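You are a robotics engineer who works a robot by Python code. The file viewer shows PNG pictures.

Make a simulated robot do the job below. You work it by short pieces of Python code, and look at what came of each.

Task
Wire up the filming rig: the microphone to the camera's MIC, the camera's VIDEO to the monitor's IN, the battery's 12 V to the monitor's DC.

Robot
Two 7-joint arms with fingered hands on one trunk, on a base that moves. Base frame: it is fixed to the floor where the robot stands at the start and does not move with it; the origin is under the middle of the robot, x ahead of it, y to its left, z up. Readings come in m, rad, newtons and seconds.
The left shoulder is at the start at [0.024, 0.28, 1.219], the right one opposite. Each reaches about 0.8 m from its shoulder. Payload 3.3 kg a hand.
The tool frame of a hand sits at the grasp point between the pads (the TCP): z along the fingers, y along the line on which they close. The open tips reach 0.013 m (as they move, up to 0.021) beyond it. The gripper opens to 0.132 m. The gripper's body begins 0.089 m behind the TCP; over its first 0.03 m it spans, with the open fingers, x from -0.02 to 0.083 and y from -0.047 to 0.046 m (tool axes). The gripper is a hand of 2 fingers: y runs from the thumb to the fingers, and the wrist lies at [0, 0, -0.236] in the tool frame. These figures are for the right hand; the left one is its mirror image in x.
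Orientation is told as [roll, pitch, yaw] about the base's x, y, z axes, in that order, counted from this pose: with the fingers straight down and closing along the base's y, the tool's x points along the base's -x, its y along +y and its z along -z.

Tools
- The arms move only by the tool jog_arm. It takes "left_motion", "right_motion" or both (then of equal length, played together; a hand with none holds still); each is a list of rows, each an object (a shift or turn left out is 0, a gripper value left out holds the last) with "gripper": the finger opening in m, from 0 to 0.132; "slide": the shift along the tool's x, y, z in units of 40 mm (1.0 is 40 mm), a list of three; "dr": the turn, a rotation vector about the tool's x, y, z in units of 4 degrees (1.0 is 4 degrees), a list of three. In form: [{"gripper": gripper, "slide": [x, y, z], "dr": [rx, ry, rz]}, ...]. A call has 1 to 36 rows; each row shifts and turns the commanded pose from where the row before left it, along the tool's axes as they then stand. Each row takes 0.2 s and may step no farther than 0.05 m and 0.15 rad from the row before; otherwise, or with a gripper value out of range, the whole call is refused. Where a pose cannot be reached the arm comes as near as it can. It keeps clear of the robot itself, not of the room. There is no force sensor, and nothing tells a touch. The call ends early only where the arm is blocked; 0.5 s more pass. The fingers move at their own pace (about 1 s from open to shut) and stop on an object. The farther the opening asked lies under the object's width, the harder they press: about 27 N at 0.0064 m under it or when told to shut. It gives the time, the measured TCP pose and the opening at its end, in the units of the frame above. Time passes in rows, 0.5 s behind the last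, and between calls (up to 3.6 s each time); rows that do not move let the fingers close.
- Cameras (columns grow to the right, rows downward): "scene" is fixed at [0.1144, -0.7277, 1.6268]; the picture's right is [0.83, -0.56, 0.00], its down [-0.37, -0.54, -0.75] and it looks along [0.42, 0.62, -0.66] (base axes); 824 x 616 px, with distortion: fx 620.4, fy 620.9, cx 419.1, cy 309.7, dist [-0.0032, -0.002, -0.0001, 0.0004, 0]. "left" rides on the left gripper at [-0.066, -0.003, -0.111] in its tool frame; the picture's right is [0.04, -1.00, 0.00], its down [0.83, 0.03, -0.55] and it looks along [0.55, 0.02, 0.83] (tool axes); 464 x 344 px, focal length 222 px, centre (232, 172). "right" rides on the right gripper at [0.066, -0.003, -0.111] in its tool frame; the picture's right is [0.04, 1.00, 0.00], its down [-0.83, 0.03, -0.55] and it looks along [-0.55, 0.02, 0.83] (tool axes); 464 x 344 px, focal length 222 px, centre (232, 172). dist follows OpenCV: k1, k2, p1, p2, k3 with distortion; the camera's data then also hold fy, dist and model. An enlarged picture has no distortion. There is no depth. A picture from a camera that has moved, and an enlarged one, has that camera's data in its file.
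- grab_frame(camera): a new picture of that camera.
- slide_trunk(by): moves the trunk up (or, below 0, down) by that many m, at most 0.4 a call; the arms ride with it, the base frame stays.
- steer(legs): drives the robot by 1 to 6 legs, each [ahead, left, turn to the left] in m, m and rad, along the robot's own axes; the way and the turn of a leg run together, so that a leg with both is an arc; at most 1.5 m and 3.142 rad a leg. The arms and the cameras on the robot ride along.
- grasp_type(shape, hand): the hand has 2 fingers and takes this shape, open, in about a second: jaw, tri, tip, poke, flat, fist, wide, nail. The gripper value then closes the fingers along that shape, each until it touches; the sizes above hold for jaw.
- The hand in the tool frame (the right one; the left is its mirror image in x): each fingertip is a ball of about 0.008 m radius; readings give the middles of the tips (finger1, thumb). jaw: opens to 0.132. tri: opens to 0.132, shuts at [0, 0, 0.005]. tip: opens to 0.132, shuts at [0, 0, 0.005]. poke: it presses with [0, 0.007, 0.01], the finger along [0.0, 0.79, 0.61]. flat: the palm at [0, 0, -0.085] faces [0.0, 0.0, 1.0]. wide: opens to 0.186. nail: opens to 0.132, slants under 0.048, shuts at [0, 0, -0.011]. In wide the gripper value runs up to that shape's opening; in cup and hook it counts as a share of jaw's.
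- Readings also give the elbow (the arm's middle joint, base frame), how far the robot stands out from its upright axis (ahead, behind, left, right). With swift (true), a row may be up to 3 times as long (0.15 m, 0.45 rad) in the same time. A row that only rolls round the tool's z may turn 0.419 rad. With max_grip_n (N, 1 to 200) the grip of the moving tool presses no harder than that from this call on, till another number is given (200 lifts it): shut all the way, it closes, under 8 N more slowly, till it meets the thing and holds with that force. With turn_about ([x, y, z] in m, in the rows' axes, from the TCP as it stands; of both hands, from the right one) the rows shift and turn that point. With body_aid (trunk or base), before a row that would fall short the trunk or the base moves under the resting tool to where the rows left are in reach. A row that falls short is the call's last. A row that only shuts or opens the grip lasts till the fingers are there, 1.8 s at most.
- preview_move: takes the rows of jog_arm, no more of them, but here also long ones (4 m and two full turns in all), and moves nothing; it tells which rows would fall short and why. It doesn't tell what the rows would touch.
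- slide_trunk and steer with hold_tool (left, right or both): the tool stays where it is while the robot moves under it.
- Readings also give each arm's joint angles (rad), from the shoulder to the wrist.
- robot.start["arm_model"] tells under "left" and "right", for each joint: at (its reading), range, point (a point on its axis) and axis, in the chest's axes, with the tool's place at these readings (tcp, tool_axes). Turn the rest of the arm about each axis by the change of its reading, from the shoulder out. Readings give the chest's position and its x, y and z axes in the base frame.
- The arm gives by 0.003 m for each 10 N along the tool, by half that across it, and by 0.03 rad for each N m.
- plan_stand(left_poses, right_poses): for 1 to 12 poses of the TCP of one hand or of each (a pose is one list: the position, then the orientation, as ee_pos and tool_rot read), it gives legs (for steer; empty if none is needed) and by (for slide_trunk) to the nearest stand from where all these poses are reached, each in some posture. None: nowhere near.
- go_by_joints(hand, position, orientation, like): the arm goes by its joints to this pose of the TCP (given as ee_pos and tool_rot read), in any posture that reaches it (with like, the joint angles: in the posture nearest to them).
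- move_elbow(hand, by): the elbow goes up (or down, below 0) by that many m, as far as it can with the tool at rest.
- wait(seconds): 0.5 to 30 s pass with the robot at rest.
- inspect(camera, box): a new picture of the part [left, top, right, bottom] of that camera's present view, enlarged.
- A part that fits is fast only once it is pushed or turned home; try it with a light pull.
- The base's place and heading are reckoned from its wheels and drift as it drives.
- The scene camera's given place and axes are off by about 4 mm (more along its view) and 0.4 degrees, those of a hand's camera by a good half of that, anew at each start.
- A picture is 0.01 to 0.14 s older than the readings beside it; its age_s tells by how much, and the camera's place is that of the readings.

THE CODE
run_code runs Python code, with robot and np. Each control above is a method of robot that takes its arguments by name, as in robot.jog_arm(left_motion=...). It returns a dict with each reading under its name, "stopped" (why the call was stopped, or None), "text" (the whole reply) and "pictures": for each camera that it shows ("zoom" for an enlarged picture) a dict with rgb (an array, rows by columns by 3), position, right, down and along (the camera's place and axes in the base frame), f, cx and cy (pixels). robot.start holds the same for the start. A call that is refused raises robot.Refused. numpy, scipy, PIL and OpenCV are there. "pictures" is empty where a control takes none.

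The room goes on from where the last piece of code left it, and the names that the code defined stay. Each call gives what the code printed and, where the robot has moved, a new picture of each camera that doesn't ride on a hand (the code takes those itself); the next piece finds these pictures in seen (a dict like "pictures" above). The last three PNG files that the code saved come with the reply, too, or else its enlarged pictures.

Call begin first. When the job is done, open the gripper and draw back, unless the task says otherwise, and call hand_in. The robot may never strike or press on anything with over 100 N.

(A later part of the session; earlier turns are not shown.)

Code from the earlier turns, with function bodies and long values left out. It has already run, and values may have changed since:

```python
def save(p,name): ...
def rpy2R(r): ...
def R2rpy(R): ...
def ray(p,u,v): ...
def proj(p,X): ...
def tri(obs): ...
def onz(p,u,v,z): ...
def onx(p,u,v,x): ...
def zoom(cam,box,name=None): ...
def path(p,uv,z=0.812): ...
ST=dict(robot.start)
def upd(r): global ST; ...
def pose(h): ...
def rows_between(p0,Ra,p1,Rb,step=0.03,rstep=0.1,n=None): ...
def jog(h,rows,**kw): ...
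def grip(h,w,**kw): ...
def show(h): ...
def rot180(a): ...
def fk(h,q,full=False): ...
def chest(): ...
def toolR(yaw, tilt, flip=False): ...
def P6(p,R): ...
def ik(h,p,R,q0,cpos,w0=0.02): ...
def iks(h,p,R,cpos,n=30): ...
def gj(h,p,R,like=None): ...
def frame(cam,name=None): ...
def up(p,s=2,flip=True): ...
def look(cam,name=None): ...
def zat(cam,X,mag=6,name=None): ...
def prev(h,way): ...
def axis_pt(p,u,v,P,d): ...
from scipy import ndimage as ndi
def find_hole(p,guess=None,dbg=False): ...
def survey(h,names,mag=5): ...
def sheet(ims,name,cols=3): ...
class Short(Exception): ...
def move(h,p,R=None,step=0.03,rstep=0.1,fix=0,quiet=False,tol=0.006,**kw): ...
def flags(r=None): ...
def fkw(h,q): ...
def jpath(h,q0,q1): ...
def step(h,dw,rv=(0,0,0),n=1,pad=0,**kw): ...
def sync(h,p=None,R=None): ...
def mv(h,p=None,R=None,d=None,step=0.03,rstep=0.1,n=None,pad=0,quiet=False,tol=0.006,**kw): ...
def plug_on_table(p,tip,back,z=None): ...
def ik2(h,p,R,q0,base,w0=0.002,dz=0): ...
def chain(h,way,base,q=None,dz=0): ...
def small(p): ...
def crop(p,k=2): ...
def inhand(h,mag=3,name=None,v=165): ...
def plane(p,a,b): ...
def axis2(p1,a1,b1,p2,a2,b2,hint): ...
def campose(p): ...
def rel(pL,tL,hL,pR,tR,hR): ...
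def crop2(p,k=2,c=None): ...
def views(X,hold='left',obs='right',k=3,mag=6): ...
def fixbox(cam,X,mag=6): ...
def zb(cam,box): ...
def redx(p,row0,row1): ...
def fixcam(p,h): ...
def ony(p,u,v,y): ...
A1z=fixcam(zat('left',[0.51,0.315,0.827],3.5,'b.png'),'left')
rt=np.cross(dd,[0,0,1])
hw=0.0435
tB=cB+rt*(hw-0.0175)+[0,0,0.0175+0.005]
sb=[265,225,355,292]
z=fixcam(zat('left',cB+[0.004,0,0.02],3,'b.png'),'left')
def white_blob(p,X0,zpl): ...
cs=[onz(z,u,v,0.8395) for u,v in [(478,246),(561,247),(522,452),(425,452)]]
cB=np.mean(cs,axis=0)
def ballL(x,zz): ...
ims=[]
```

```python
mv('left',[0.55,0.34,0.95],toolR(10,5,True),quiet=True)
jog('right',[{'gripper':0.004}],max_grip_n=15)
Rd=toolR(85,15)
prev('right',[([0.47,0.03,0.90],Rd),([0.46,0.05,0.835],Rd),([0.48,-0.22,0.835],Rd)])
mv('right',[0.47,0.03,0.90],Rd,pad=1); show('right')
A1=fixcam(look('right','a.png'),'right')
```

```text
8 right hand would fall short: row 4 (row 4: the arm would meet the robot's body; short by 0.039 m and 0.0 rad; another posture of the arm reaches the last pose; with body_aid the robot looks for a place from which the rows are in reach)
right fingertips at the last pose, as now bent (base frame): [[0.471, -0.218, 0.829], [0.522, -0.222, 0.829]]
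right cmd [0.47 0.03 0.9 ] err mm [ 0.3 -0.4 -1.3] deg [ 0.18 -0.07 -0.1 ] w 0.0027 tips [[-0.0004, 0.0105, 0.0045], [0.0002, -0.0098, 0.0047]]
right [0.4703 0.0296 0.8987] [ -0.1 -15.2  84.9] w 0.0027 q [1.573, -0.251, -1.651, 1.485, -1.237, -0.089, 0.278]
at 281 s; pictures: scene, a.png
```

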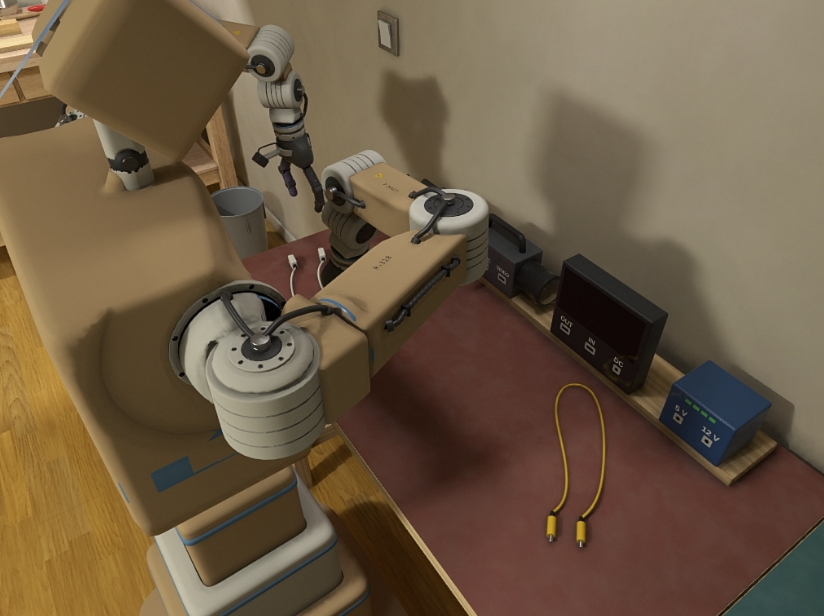

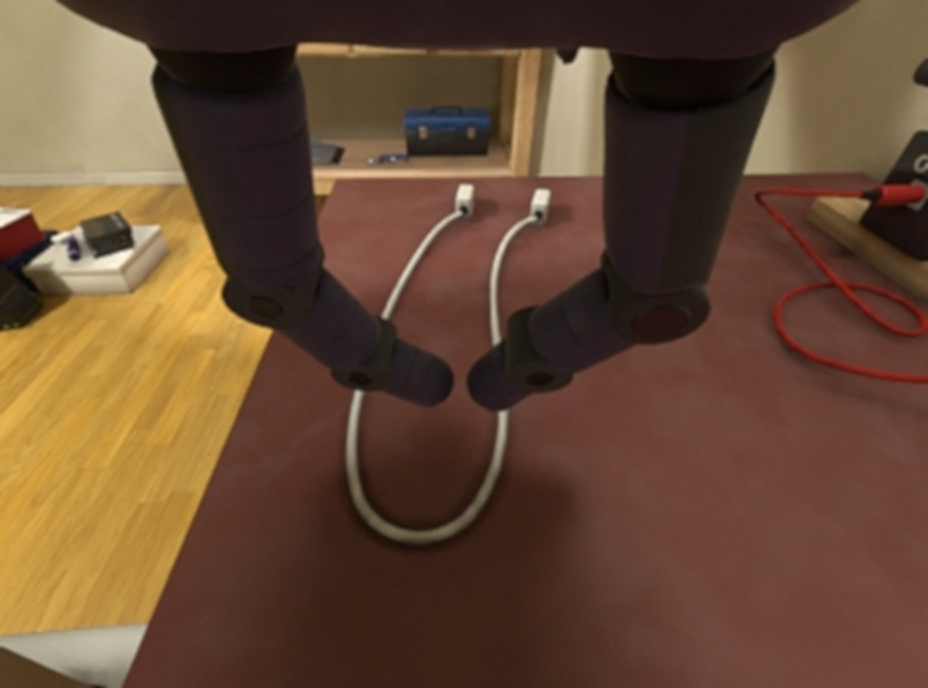

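```python
print([onz(A1,u,v,0.822) for u,v in [(418,538),(352,450),(500,440)]], onz(A1,465,198,0.83),onz(A1,541,203,0.83))
for R in [toolR(110,15),toolR(110,25),toolR(100,5),toolR(130,15)]:
    prev('right',[([0.452,0.045,0.88],R),([0.452,0.045,0.834],R),([0.50,-0.24,0.834],R)])
```

```text
[array([0.4534, 0.0168, 0.822 ]), array([0.4227, 0.0581, 0.822 ]), array([0.4898, 0.0609, 0.822 ])] [0.4865 0.3115 0.83  ] [0.5512 0.2998 0.83  ]
7 right hand would fall short: row 2, 3 (row 2: the arm would meet the robot's body; short by 0.01 m and 0.14 rad; another posture of the arm reaches the last pose; with body_aid the robot looks for a place from which the rows are in reach)
right fingertips at the last pose, as now bent (base frame): [[0.491, -0.242, 0.83], [0.509, -0.235, 0.83]]
7 every row is in reach
right fingertips at the last pose, as now bent (base frame): [[0.49, -0.241, 0.83], [0.509, -0.234, 0.83]]
7 right hand would fall short: row 1, 2, 3, 4 (row 1: the arm would meet the robot's body; short by 0.01 m and 0.105 rad; another posture of the arm reaches the last pose; with body_aid the robot looks for a place from which the rows are in reach)
right fingertips at the last pose, as now bent (base frame): [[0.49, -0.241, 0.83], [0.51, -0.237, 0.83]]
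8 right hand would fall short: row 2, 3, 4 (row 2: the arm would meet the robot's body; short by 0.005 m and 0.122 rad; another posture of the arm reaches the last pose; with body_aid the robot looks for a place from which the rows are in reach)
right fingertips at the last pose, as now bent (base frame): [[0.492, -0.245, 0.83], [0.507, -0.232, 0.83]]
at 281 s; pictures: scene
```

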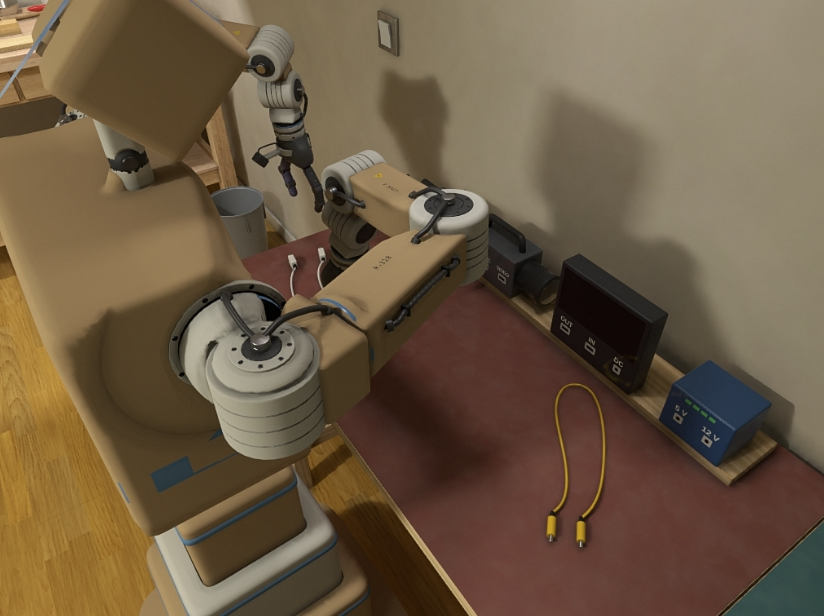

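```python
mv('right',[0.52,-0.06,0.92],toolR(80,25),quiet=True)
r=upd(robot.steer(legs=[[0,0,float(np.radians(18))]])); print(ST['robot x, y, heading'],flags()); sync('left'); sync('right'); show('left'); show('right')
Rd=toolR(100,20)
prev('right',[([0.455,0.045,0.88],Rd),([0.455,0.045,0.834],Rd),([0.52,-0.24,0.834],Rd)])
mv('right',[0.46,0.04,0.88],Rd,pad=1); show('right')
A1=fixcam(look('right','a.png'),'right')
```

```text
[0.1735, -0.0833, 0.365] []
left [0.3946 0.4383 0.949 ] [   0.1    4.9 -151.4] w 0.0701 q [2.084, 0.979, -2.155, 1.829, -1.29, 0.145, 0.946]
right [0.497  0.0495 0.9204] [ -0.2 -25.   98.3] w 0.0027 q [1.527, 0.229, -1.576, 1.859, -1.143, -0.182, 0.22]
6 every row is in reach
right fingertips at the last pose, as now bent (base frame): [[0.51, -0.24, 0.828], [0.529, -0.236, 0.829]]
right cmd [0.46 0.04 0.88] err mm [ 0.3  0.1 -1.7] deg [ 0.1  -0.26  0.11] w 0.0027 tips [[-0.0004, 0.0105, 0.0045], [0.0002, -0.0098, 0.0047]]
right [0.4603 0.0401 0.8783] [ -0.3 -20.1 100.2] w 0.0027 q [1.468, 0.129, -1.648, 1.874, -1.178, -0.264, 0.286]
at 285 s; pictures: scene, a.png
```

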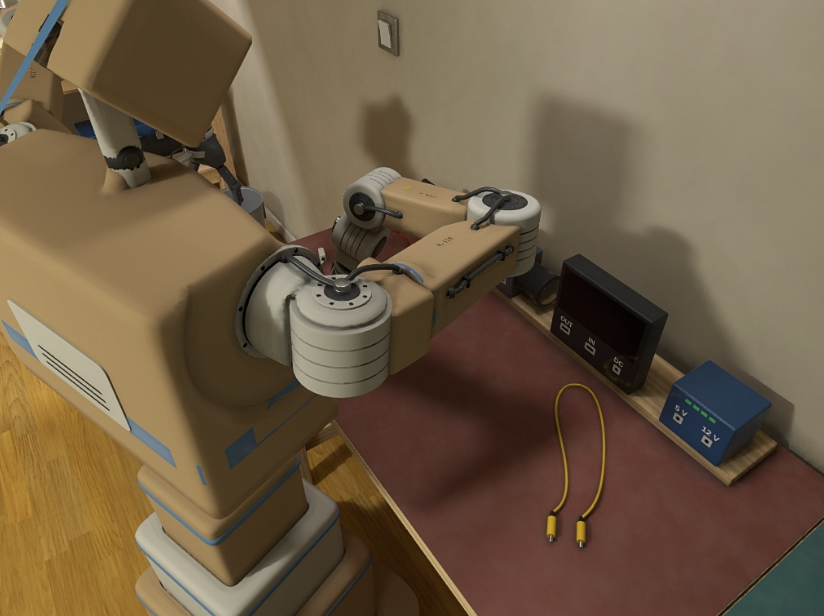

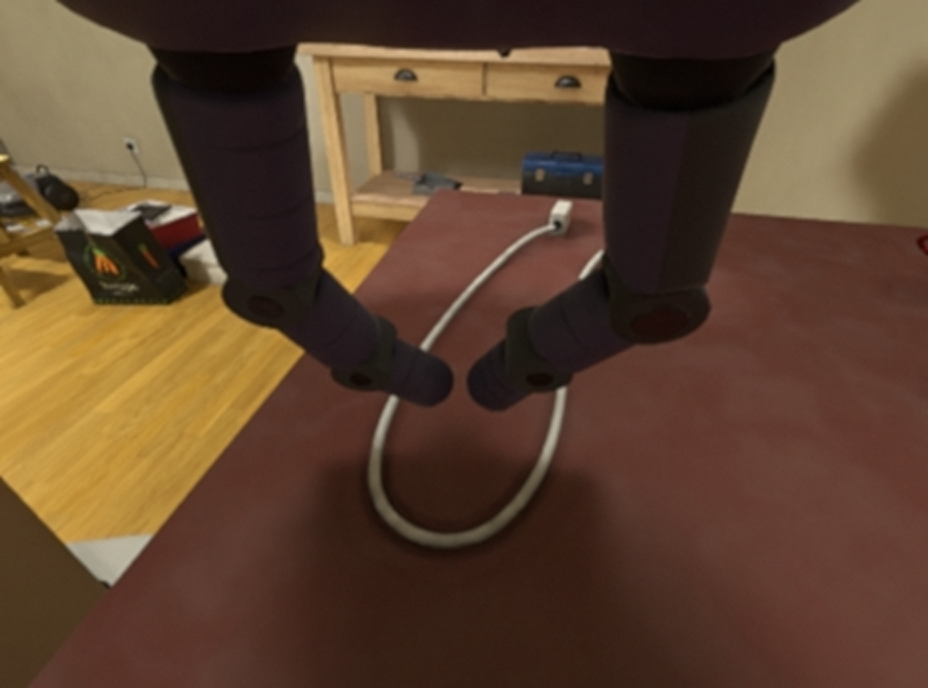

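```python
print([onz(A1,u,v,0.822) for u,v in [(445,541),(376,470),(556,420)]])
mv('right',[0.457,0.04,0.840],step=0.01,pad=1)
mv('right',d=[0,0,-0.0035],step=0.002,pad=1)
mv('right',d=[0.005,-0.08,0],step=0.008,pad=1)
look('right','a.png');
```

```text
[array([0.4598, 0.0193, 0.822 ]), array([0.4271, 0.041 , 0.822 ]), array([0.493 , 0.0836, 0.822 ])]
right cmd [0.457 0.04  0.84 ] err mm [ 0.8  1.  -1.6] deg [ 0.02 -0.16  0.21] w 0.0027 tips [[-0.0004, 0.0105, 0.0045], [0.0002, -0.0098, 0.0047]]
right cmd [0.457  0.04   0.8365] err mm [-0.5  0.  -1.3] deg [ 0.02 -0.16  0.21] w 0.0027 tips [[-0.0004, 0.0105, 0.0045], [0.0002, -0.0098, 0.0047]]
right cmd [ 0.462  -0.04    0.8365] err mm [-0.4  1.4 -0.9] deg [ 0.35 -0.37  0.22] w 0.0034 tips [[-0.0004, 0.0105, 0.0045], [0.0002, -0.0098, 0.0047]]
at 290 s; pictures: scene, a.png
```

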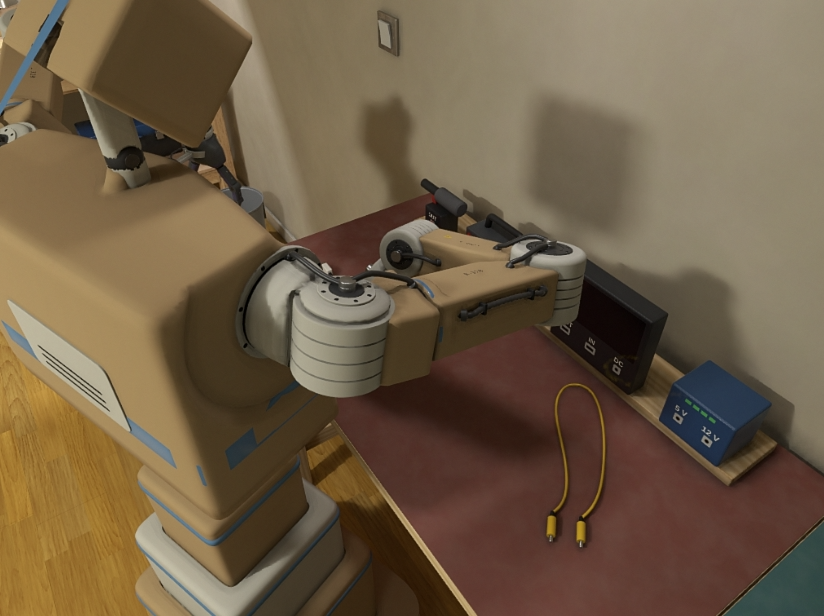

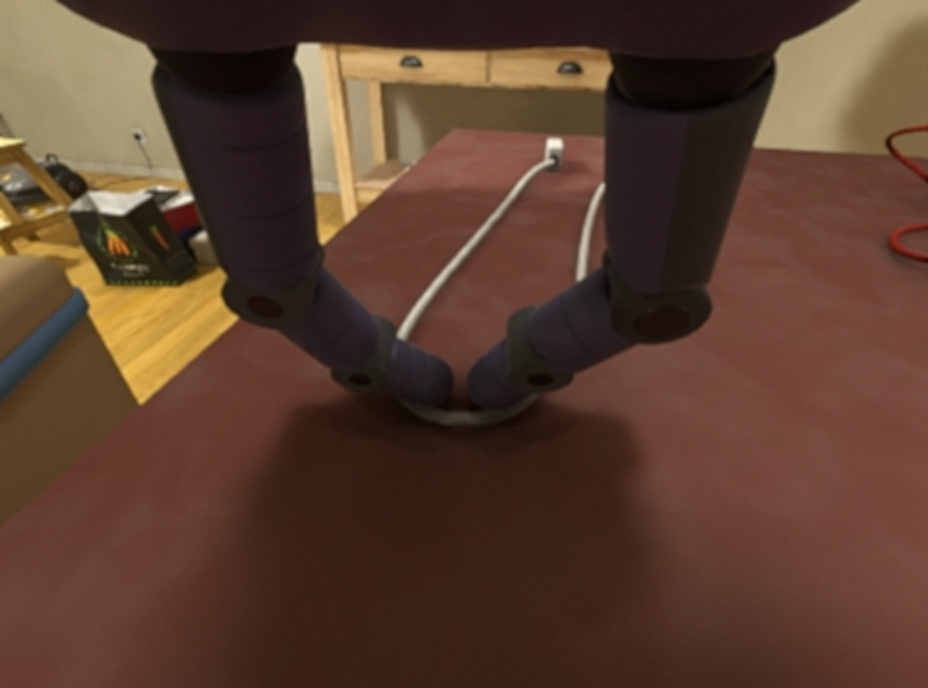

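```python
prev('right',[([0.50,-0.25,0.8365],Rd)])
mv('right',[0.50,-0.25,0.8365],step=0.012,pad=1)
mv('right',d=[0,0.012,0.0],step=0.006,quiet=True)
mv('right',d=[0,0.0,0.06],step=0.015,quiet=True)
jog('right',[{'gripper':0.05}])
mv('right',[0.53,-0.03,0.90],toolR(90,20),pad=1); show('right')
A1=fixcam(look('right','a.png'),'right')
```

```text
3 every row is in reach
right fingertips at the last pose, as now bent (base frame): [[0.489, -0.251, 0.833], [0.509, -0.248, 0.833]]
right cmd [ 0.5    -0.25    0.8365] err mm [ 0.8 -0.4 -0.2] deg [ 0.14 -0.14  0.15] w 0.0044 tips [[-0.0004, 0.0105, 0.0045], [0.0003, -0.0102, 0.0034]]
right cmd [ 0.53 -0.03  0.9 ] err mm [-0.3  0.8  1.3] deg [-0.   -0.22  0.05] w 0.0496 tips [[0.0, 0.0331, 0.0048], [-0.0001, -0.0339, 0.004]]
right [ 0.5297 -0.0292  0.9013] [ -0.2 -20.   90.1] w 0.0496 q [1.546, 0.421, -1.644, 2.005, -1.173, -0.201, 0.321]
at 300 s; pictures: scene, a.png
```

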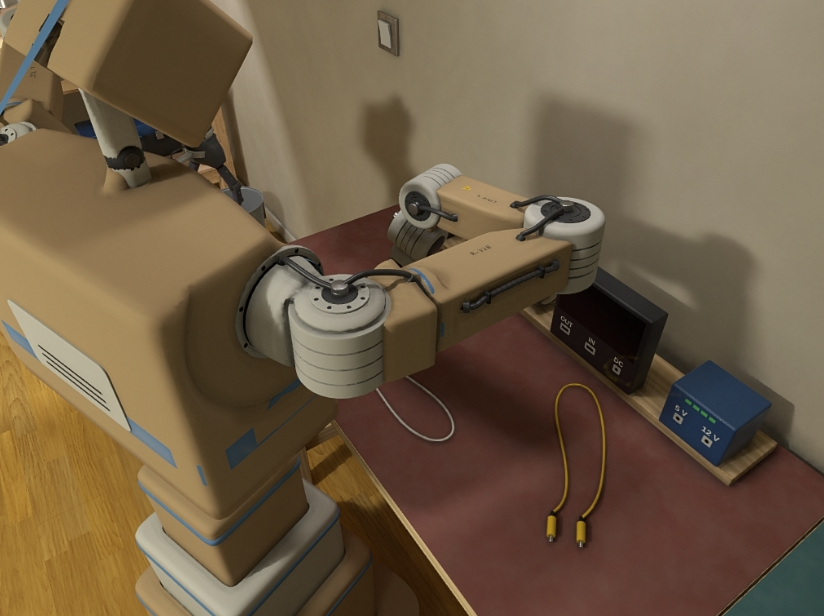

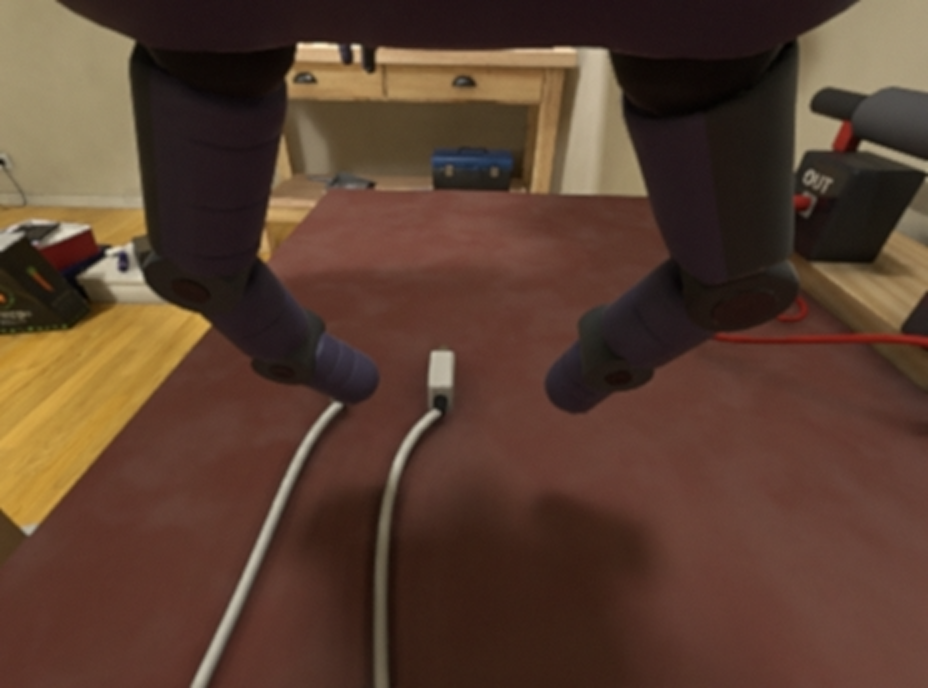

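```python
print(onz(A1,441,372,0.8395))
Rp=toolR(-90,38,True)
jog('left',[{'gripper':0.06}])
prev('left',[([0.5,0.25,0.93],toolR(-50,20,True)),([0.54,0.10,0.89],Rp),([0.54,0.04,0.84],Rp),([0.58,0.04,0.84],Rp)])
mv('left',[0.5,0.25,0.93],toolR(-50,20,True),quiet=True)
mv('left',[0.52,0.11,0.885],Rp,pad=1); show('left')
mv('right',[0.52,-0.04,0.885],pad=1,quiet=True)
cB=onz(A1,441,372,0.8395)
WR=fixcam(zat('right',cB-[0.01,0,0.01],3.5,'a.png'),'right'); WL=fixcam(zat('left',cB-[0.01,0,0.01],3.5,'b.png'),'left')
```

```text
[0.5174 0.0382 0.8395]
10 every row is in reach
left fingertips at the last pose, as now bent (base frame): [[0.544, 0.035, 0.836], [0.62, 0.035, 0.837]]
left cmd [0.52  0.11  0.885] err mm [ 1.1 -1.8  0.1] deg [-0.22 -0.23  0.02] w 0.06 tips [[0.0005, 0.037, 0.005], [-0.0002, -0.0393, 0.0036]]
left [0.5211 0.1082 0.8851] [-0.3 38.2 89.8] w 0.06 q [1.648, 0.37, -2.073, 1.461, -0.576, 0.559, -0.651]
at 307 s; pictures: scene, a.png, b.png
```

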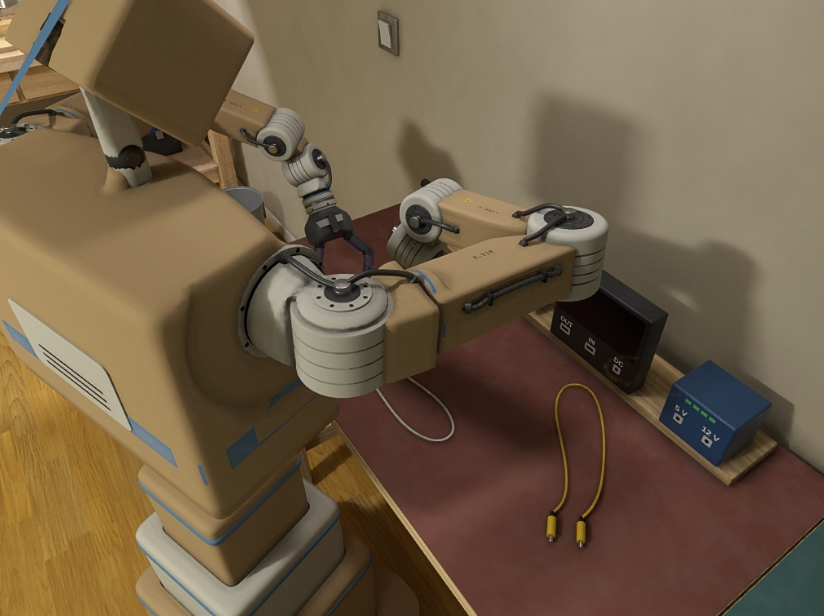

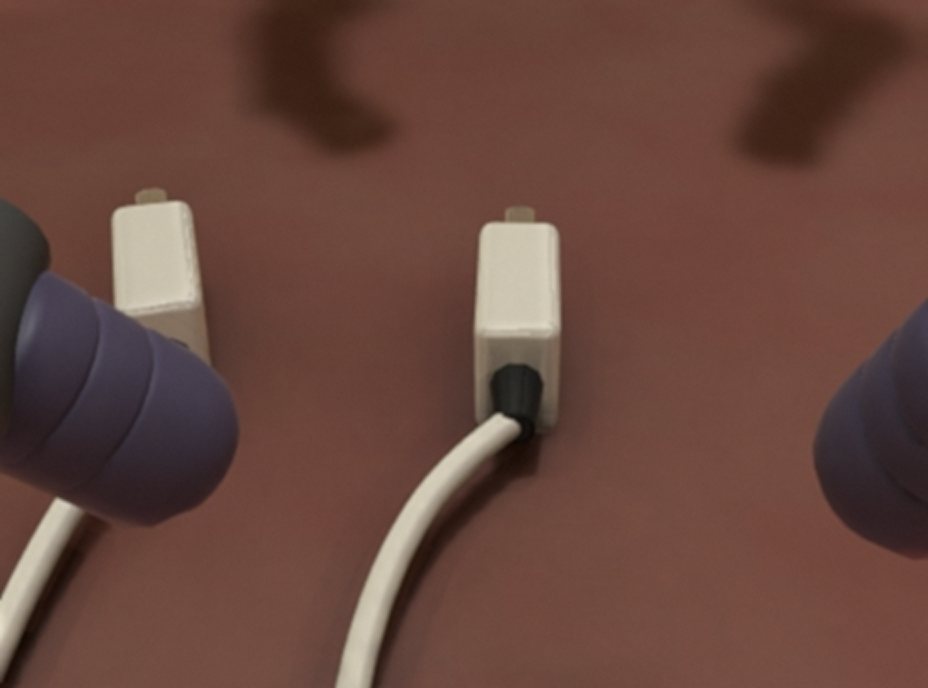

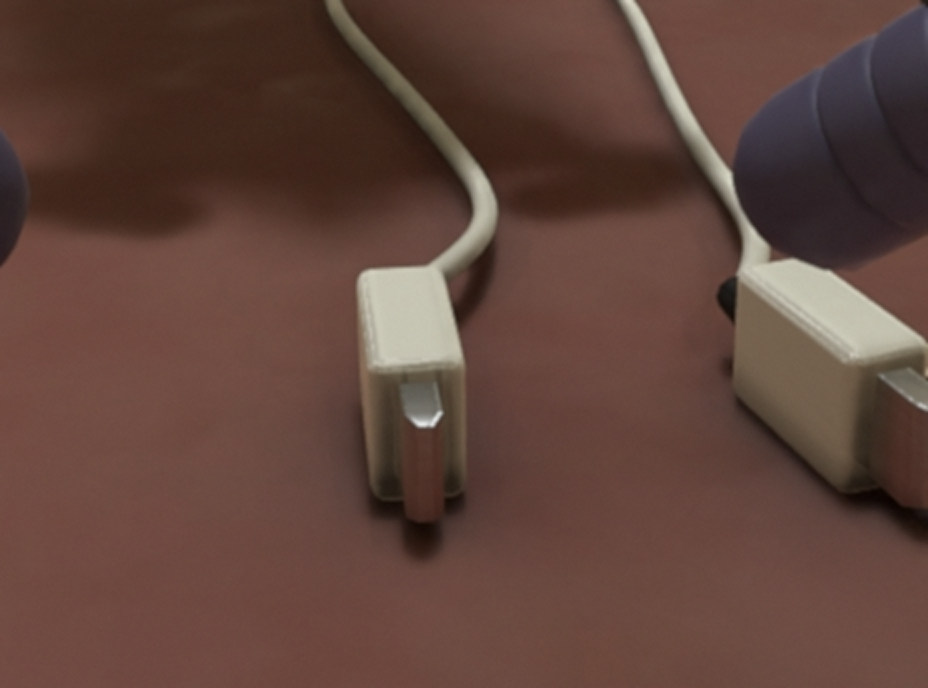

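```python
def boxpose(p,FL,FR,RR,RL,z):
    c=[onz(p,*uv,z) for uv in (FL,FR,RR,RL)]; f=(c[0]+c[1])/2; r=(c[2]+c[3])/2; d=f-r; L=np.linalg.norm(d)
    print('centre',(f+r)/2,'yaw',round(np.degrees(np.arctan2(d[1],d[0])),1),'len',round(L*1000,1),'w',round(np.linalg.norm(c[0]-c[1])*1000,1),round(np.linalg.norm(c[2]-c[3])*1000,1))
    return (f+r)/2,d/L,np.degrees(np.arctan2(d[1],d[0]))
cR,dR,yR=boxpose(WR,(480,223),(558,223),(560,332),(475,332),0.8395)
cL,dL,yL=boxpose(WL,(464,365),(369,367),(357,269),(441,267),0.8395)
print(tri([(WR,519,223),(WL,416,366)]),tri([(WR,517,332),(WL,399,268)]))
```

```text
centre [0.5162 0.0414 0.8395] yaw 92.2 len 27.0 w 11.7 11.5
centre [0.5159 0.0493 0.8395] yaw 91.8 len 27.7 w 11.5 11.6
(array([0.5154, 0.0587, 0.837 ]), [0.00010103035886411452, 0.00010103035886415402]) (array([0.5163, 0.0308, 0.8373]), [0.00017448356165159756, 0.00017448356165179855])
at 307 s; pictures: none, as the robot has not moved
```

```python
cB=np.array([0.516,0.045,0.8195]); yw=92; dd=np.array([np.cos(np.radians(yw)),np.sin(np.radians(yw)),0]); rt=np.cross(dd,[0,0,1])
Rp=toolR(yw-180,38,True)
tips=np.array([[0,0.0378,0.0048],[0,-0.0388,0.0045]])
tipoff=min([Rp@t for t in tips],key=lambda v:v@rt); print(tipoff)
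def ballL(x,zz,ax=0.004): return cB+rt*(0.006+x)+dd*ax+[0,0,zz]-tipoff
mv('left',ballL(-0.024,0.045),Rp,quiet=True); mv('left',ballL(-0.024,0.017),step=0.006,pad=1)
sheet([small(zat('right',cB+[0,0,0.015],3.5)),small(zat('left',cB+[0,0,0.015],3))],'a.png',2)
```

```text
[-0.0377 -0.0043 -0.0038]
left cmd [0.5355 0.0526 0.8403] err mm [-0.3  0.1  0.6] deg [-0.11  0.18 -0.24] w 0.06 tips [[0.0005, 0.037, 0.005], [-0.0002, -0.0393, 0.0036]]
at 310 s; pictures: scene, a.png
```

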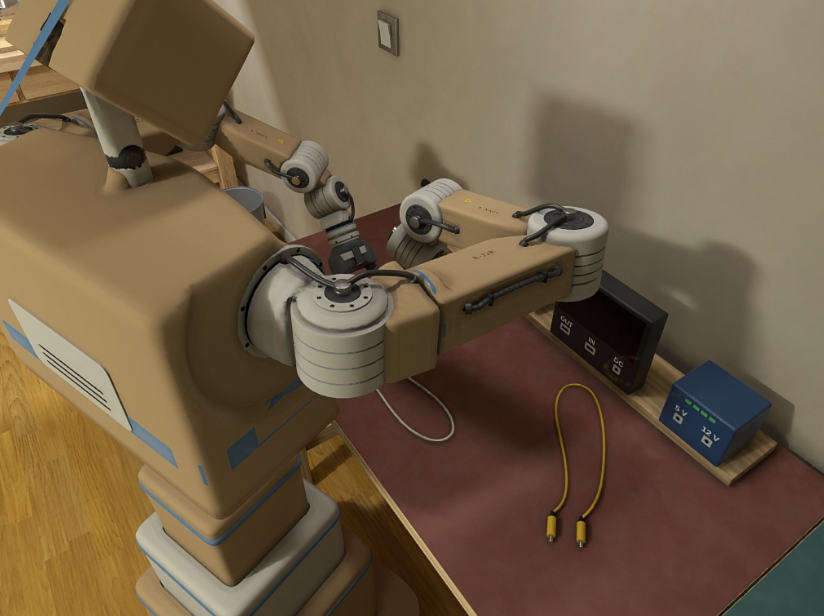

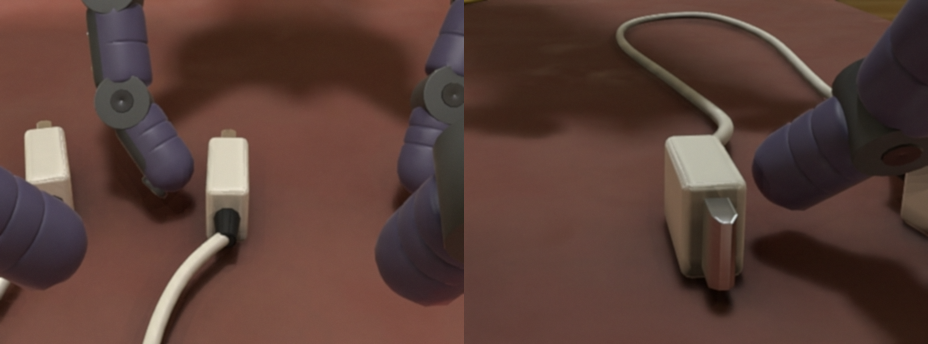

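```python
ims=[]
bx=fixbox('right',cB+[0.012,0,0.012],3.5)
for x,zz in [(-0.020,0.0155),(-0.012,0.020),(-0.004,0.023),(0.004,0.024),(0.011,0.023),(0.016,0.0215)]:
    mv('left',ballL(x,zz),step=0.003,quiet=x<0.015)
    if x>-0.005: ims+= [small(zb('right',bx)),small(zat('left',cB+[0.012,0,0.012],3))]
sheet(ims,'a.png',2)
```

```text
left cmd [0.5755 0.054  0.8448] err mm [1.4 0.1 1.4] deg [-0.23  0.26 -0.25] w 0.0605 tips [[-0.0005, 0.038, 0.0051], [-0.0002, -0.0393, 0.0036]]
at 316 s; pictures: scene, a.png
```

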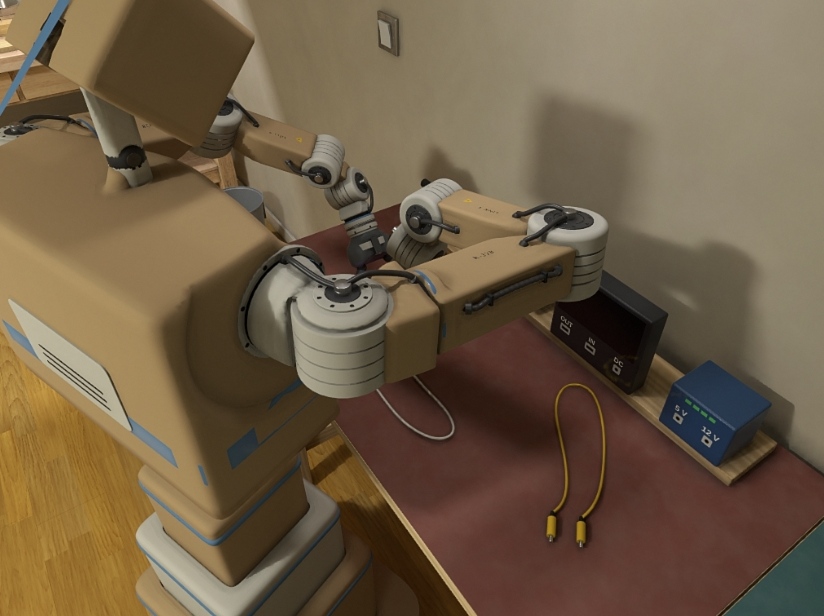

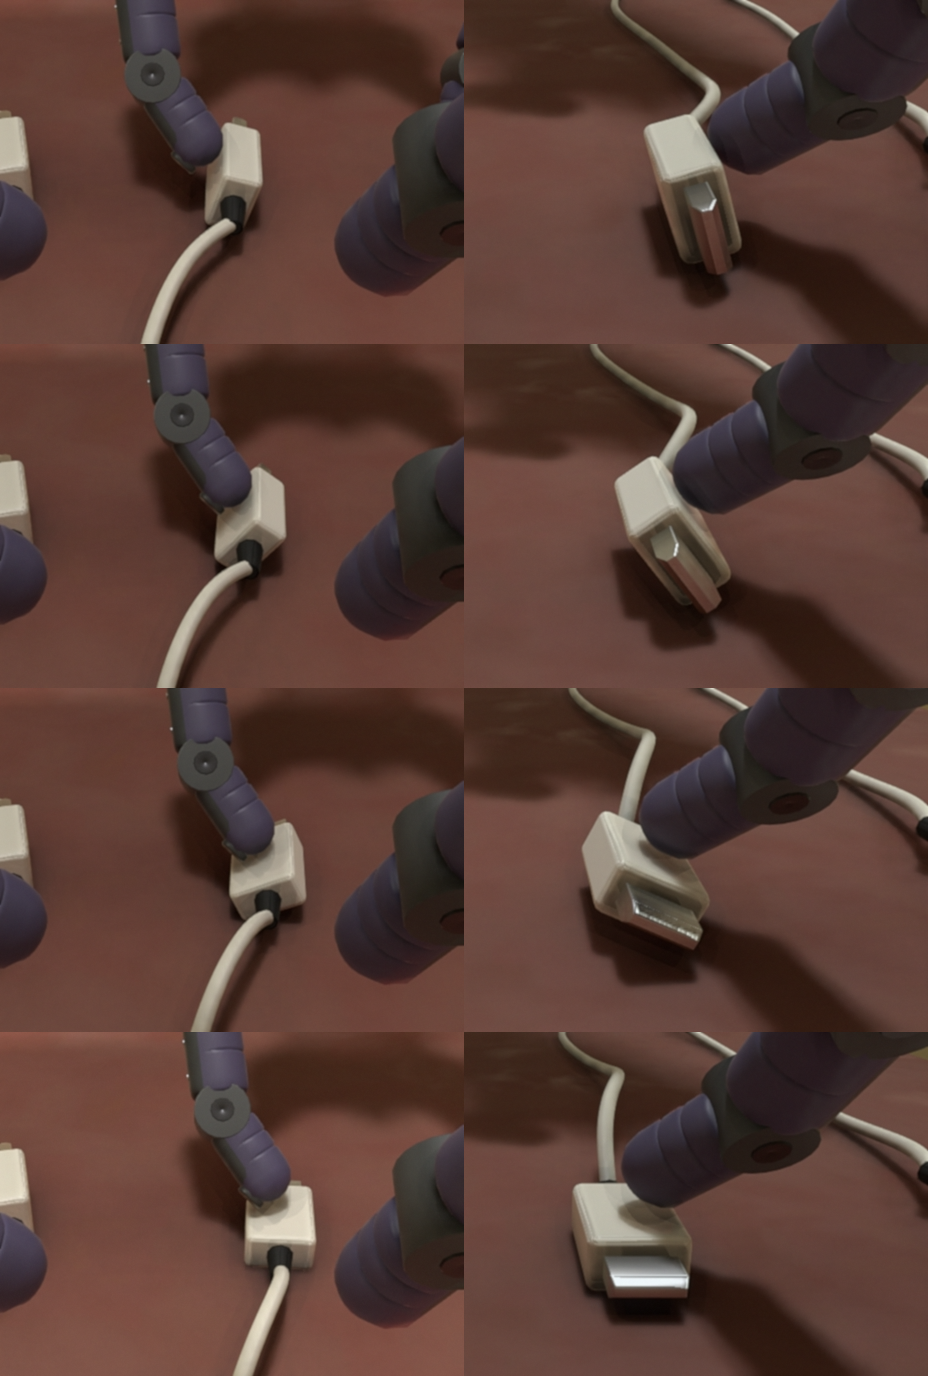

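```python
show('left'); print(ST['left_elbow'])
cF=cB+rt*0.021
jog('right',[{'gripper':0.032}],max_grip_n=20)
Rg=toolR(92,28)
FTR=np.array([0,-0.0004,0.0045])
mv('right',cF-dd*0.025+[0,0,0.035]-Rg@FTR,Rg,step=0.015,pad=1); show('right')
WR=fixcam(zat('right',cF+[0,0,0.012],3.5,'a.png'),'right'); WL=fixcam(zat('left',cF+[0,0,0.02],2.5,'b.png'),'left')
```

```text
left [0.5769 0.0541 0.8462] [ 0.3 38.2 92. ] w 0.0605 q [1.499, 0.061, -2.086, 1.018, -0.548, 0.654, -0.646]
[0.3683, 0.2851, 1.1824]
right cmd [0.5375 0.0186 0.8585] err mm [ 1.5  1.2 -0.7] deg [ 0.14 -0.15  0.05] w 0.0314 tips [[0.0003, 0.0241, 0.0052], [0.0001, -0.0239, 0.0055]]
right [0.539  0.0198 0.8578] [ -0.2 -28.1  92.1] w 0.0314 q [1.389, 0.394, -1.686, 1.822, -0.923, -0.284, 0.04]
at 319 s; pictures: scene, a.png, b.png
```

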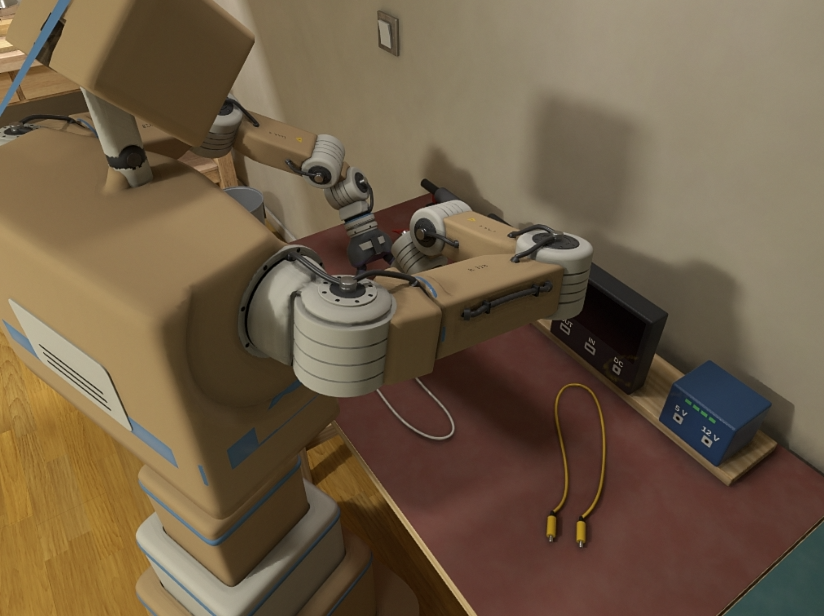

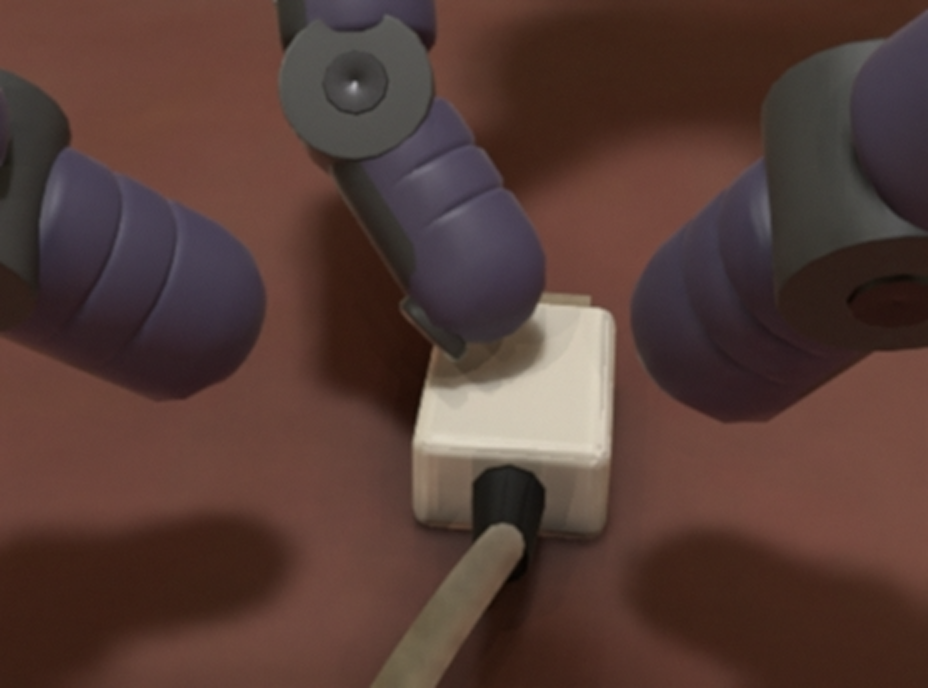

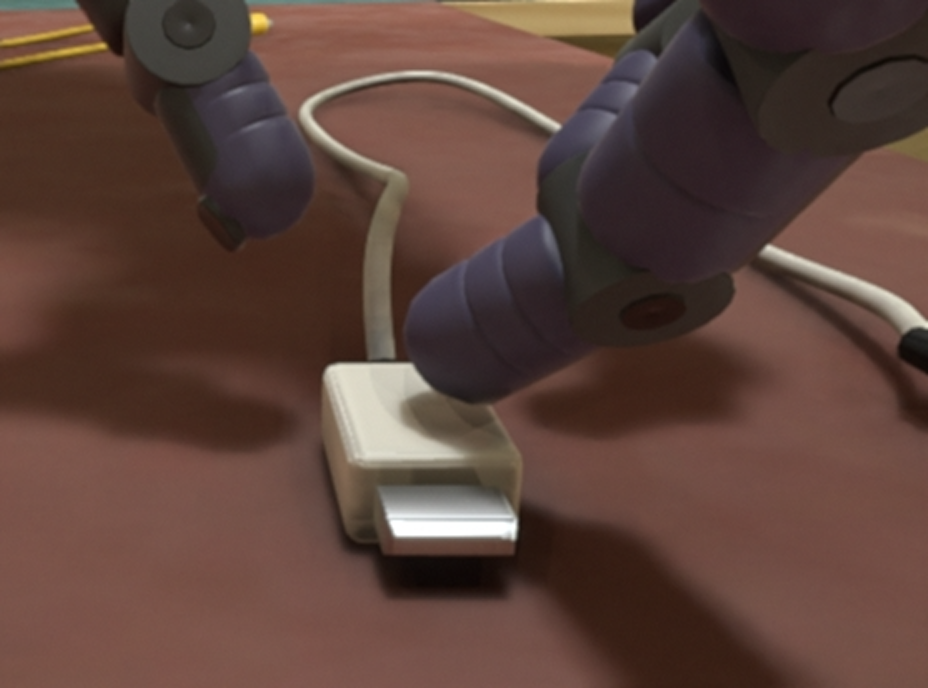

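```python
for zz in [0.829,0.831,0.833]:
    cR,dR,yR=boxpose(WR,(441,302),(615,309),(611,456),(412,447),zz)
print(tri([(WR,613,309),(WL,349,466)]),tri([(WR,609,455),(WL,325,365)]))
cR,dR,yR=boxpose(WR,(441,302),(615,309),(611,456),(412,447),0.8305)
Rg=toolR(yR,28); rtR=np.cross(dR,[0,0,1])
g=cR-dR*0.004; g[2]=0.8335
mv('right',g+[0,0,0.008]-dR*0.008-Rg@FTR,Rg,step=0.006,quiet=True)
mv('right',g-Rg@FTR,Rg,step=0.004,pad=1)
inhand('right',3,'a.png',v=165); zat('left',cF+[0,0,0.015],2.5,'b.png');
```

```text
centre [0.543  0.0452 0.829 ] yaw 88.4 len 26.9 w 19.9 19.7
centre [0.543  0.0423 0.831 ] yaw 88.4 len 26.3 w 19.5 19.3
centre [0.543  0.0395 0.833 ] yaw 88.4 len 25.8 w 19.1 18.9
(array([0.5527, 0.0597, 0.8286]), [0.0004282096331670609, 0.00042820963316691704]) (array([0.5515, 0.032 , 0.8293]), [0.0007041225652684324, 0.0007041225652684194])
centre [0.543  0.0431 0.8305] yaw 88.4 len 26.5 w 19.6 19.4
right cmd [0.5424 0.037  0.8375] err mm [0.6 1.6 1.4] deg [ 0.02 -0.    0.27] w 0.0314 tips [[0.0003, 0.0241, 0.0052], [0.0001, -0.0239, 0.0055]]
at 322 s; pictures: scene, a.png, b.png
```

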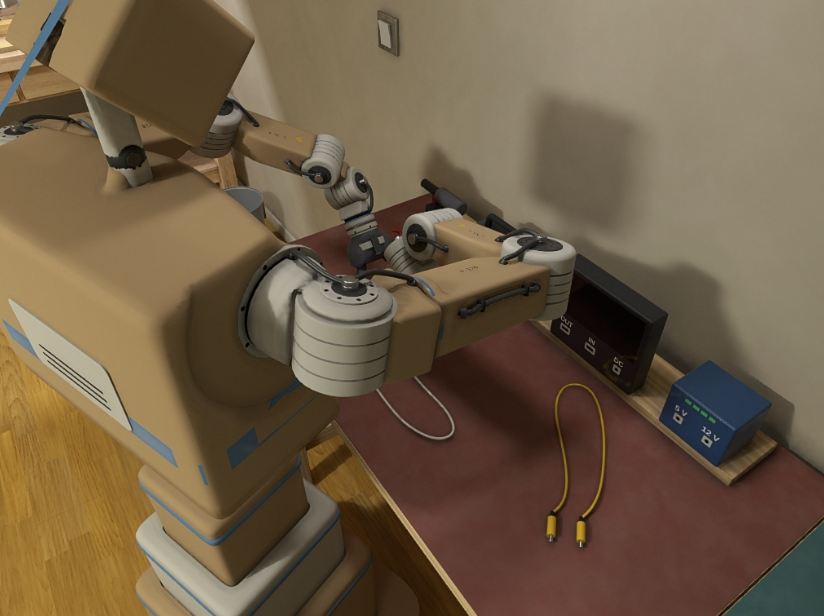

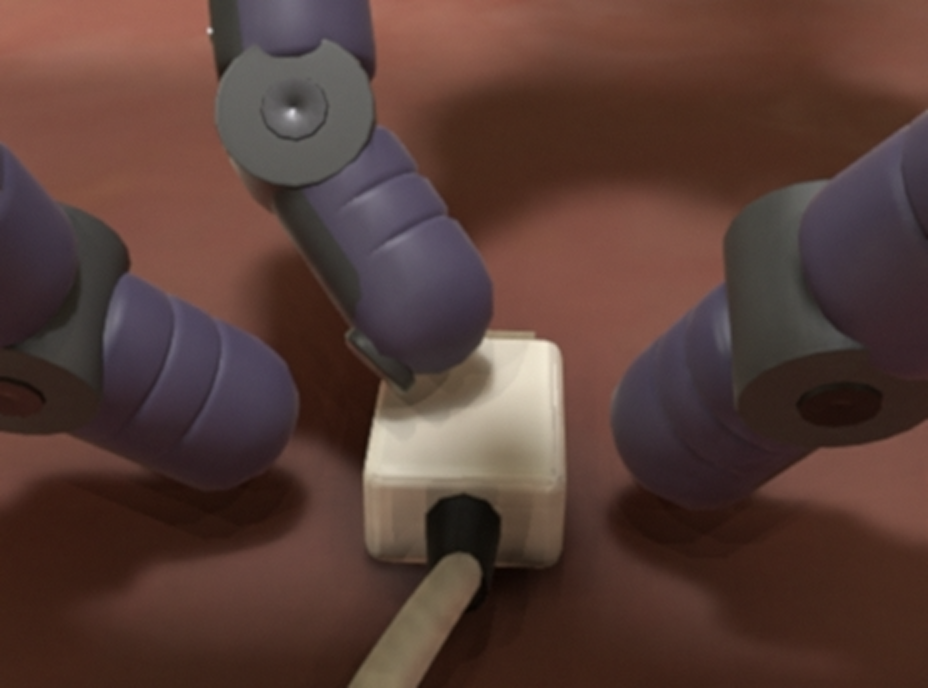

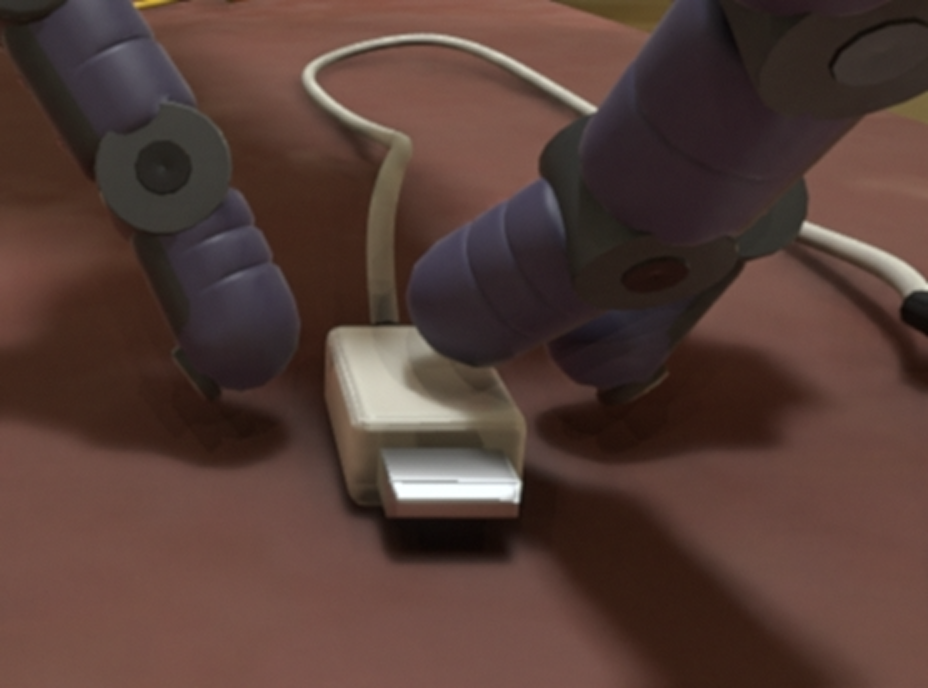

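```python
bxl=fixbox('left',cF+[0.003,0,0.008],3)
mv('right',d=rtR*0.001+dR*0.002+np.array([0,0,-0.003]),step=0.002,pad=1)
ims=[small(zb('left',bxl))]
for i in range(3):
    mv('right',d=[0,0,-0.0015],pad=1); ims.append(small(zb('left',bxl)))
sheet(ims,'a.png',2); inhand('right',3,'b.png',v=165);
```

```text
right cmd [0.5435 0.0389 0.8345] err mm [-0.4  1.1 -1.1] deg [ 0.02 -0.    0.27] w 0.0314 tips [[0.0003, 0.0241, 0.0052], [0.0001, -0.0239, 0.0055]]
right cmd [0.5435 0.0389 0.833 ] err mm [-0.7  1.1  0. ] deg [ 0.13 -0.    0.15] w 0.032 tips [[0.0005, 0.023, 0.0055], [0.0001, -0.0239, 0.0055]]
right cmd [0.5435 0.0389 0.8315] err mm [-1.   1.4  3.7] deg [ 0.25 -0.01  0.15] w 0.0325 tips [[0.0005, 0.023, 0.0055], [0.0, -0.0233, 0.0038]]
right cmd [0.5435 0.0389 0.83  ] err mm [1.  0.8 4.9] deg [ 0.3  -0.26  0.19] w 0.032 tips [[-0.0002, 0.024, 0.0049], [0.0007, -0.0236, 0.0051]]
at 324 s; pictures: scene, a.png, b.png
```

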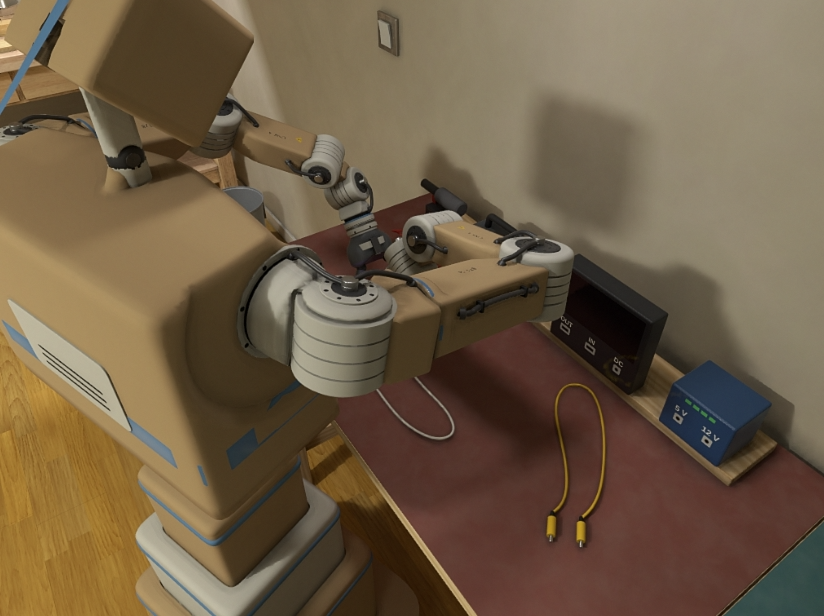

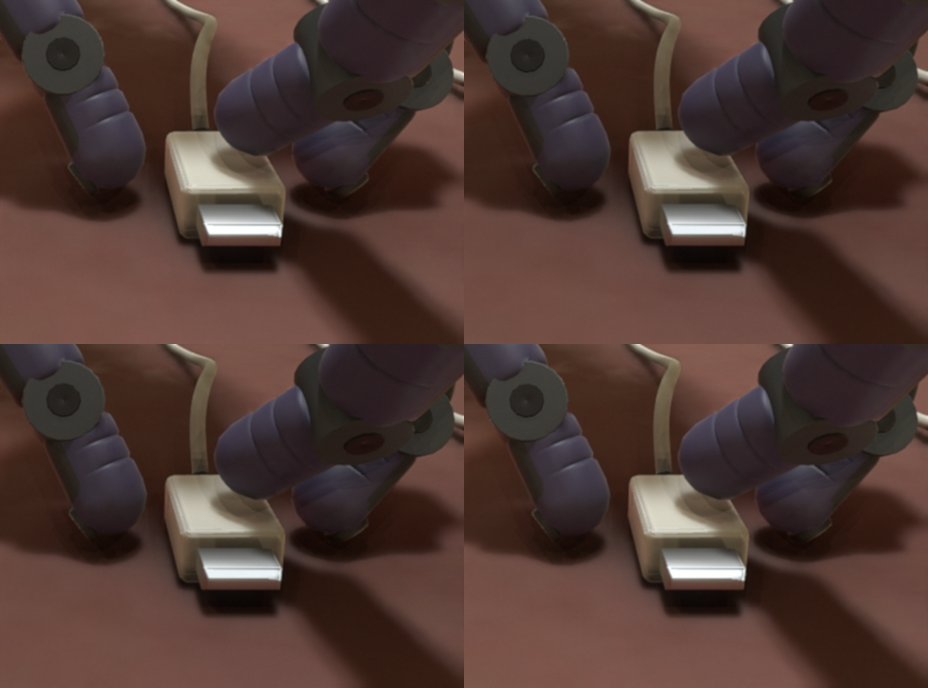

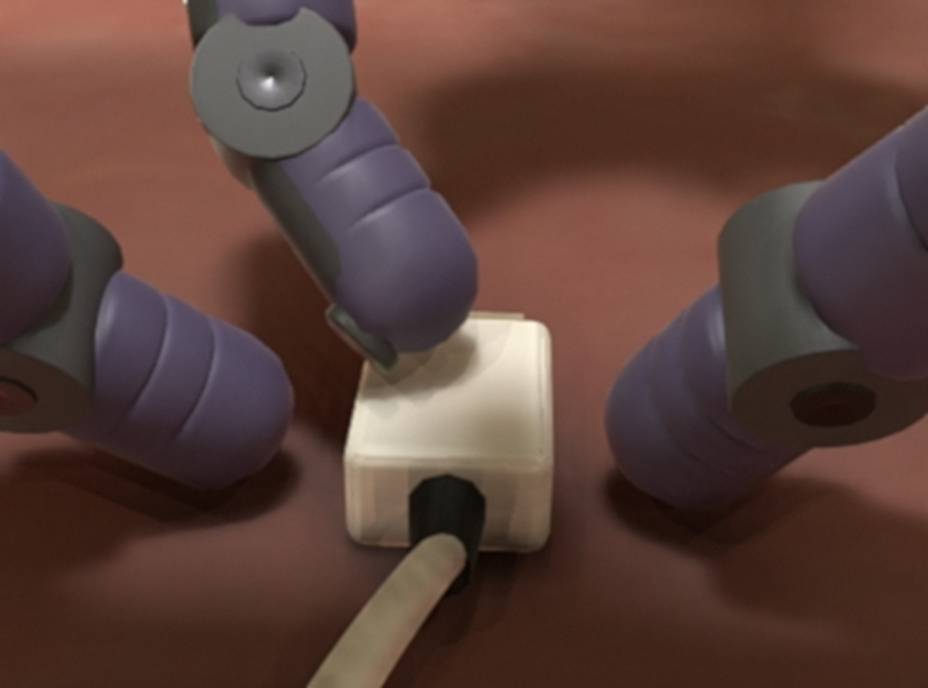

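```python
mv('right',d=[0,0,0.0033],pad=1)
jog('right',[{'gripper':0.0}],max_grip_n=20); jog('right',[{}]*2); print(ST['right_gripper_width'],ST['right_fingertips'])
ims=[small(zb('left',bxl)),small(inhand('right',3))]
mv('left',d=dd*0.01+np.array([0,0,0.012]),step=0.004,quiet=True)
mv('left',d=dd*0.045+np.array([-0.03,0,0.0]),step=0.015,quiet=True)
mv('right',d=[0,0,0.009],step=0.002,pad=2)
ims+=[small(zat('left',cF+[0.003,0,0.015],4)),small(inhand('right',3))]
upd(robot.wait(seconds=12)); print(ST['right_gripper_width'],ST['right_fingertips'])
ims+=[small(zat('left',cF+[0.003,0,0.015],4)),small(inhand('right',3))]
sheet(ims,'a.png',2)
```

```text
right cmd [0.5435 0.0389 0.8333] err mm [0.6 0.6 2.1] deg [0.08 0.05 0.24] w 0.0314 tips [[0.0006, 0.0248, 0.006], [0.0001, -0.0252, 0.0048]]
0.0151 [[0.0004, 0.0148, 0.0051], [-0.0002, -0.0156, 0.0052]]
right cmd [0.5435 0.0389 0.8423] err mm [0.4 0.4 0.1] deg [0.02 0.05 0.24] w 0.0166 tips [[0.0004, 0.0148, 0.0051], [0.0005, -0.0164, 0.0042]]
0.0163 [[0.0004, 0.0148, 0.0051], [-0.0007, -0.0164, 0.0048]]
at 343 s; pictures: scene, a.png
```

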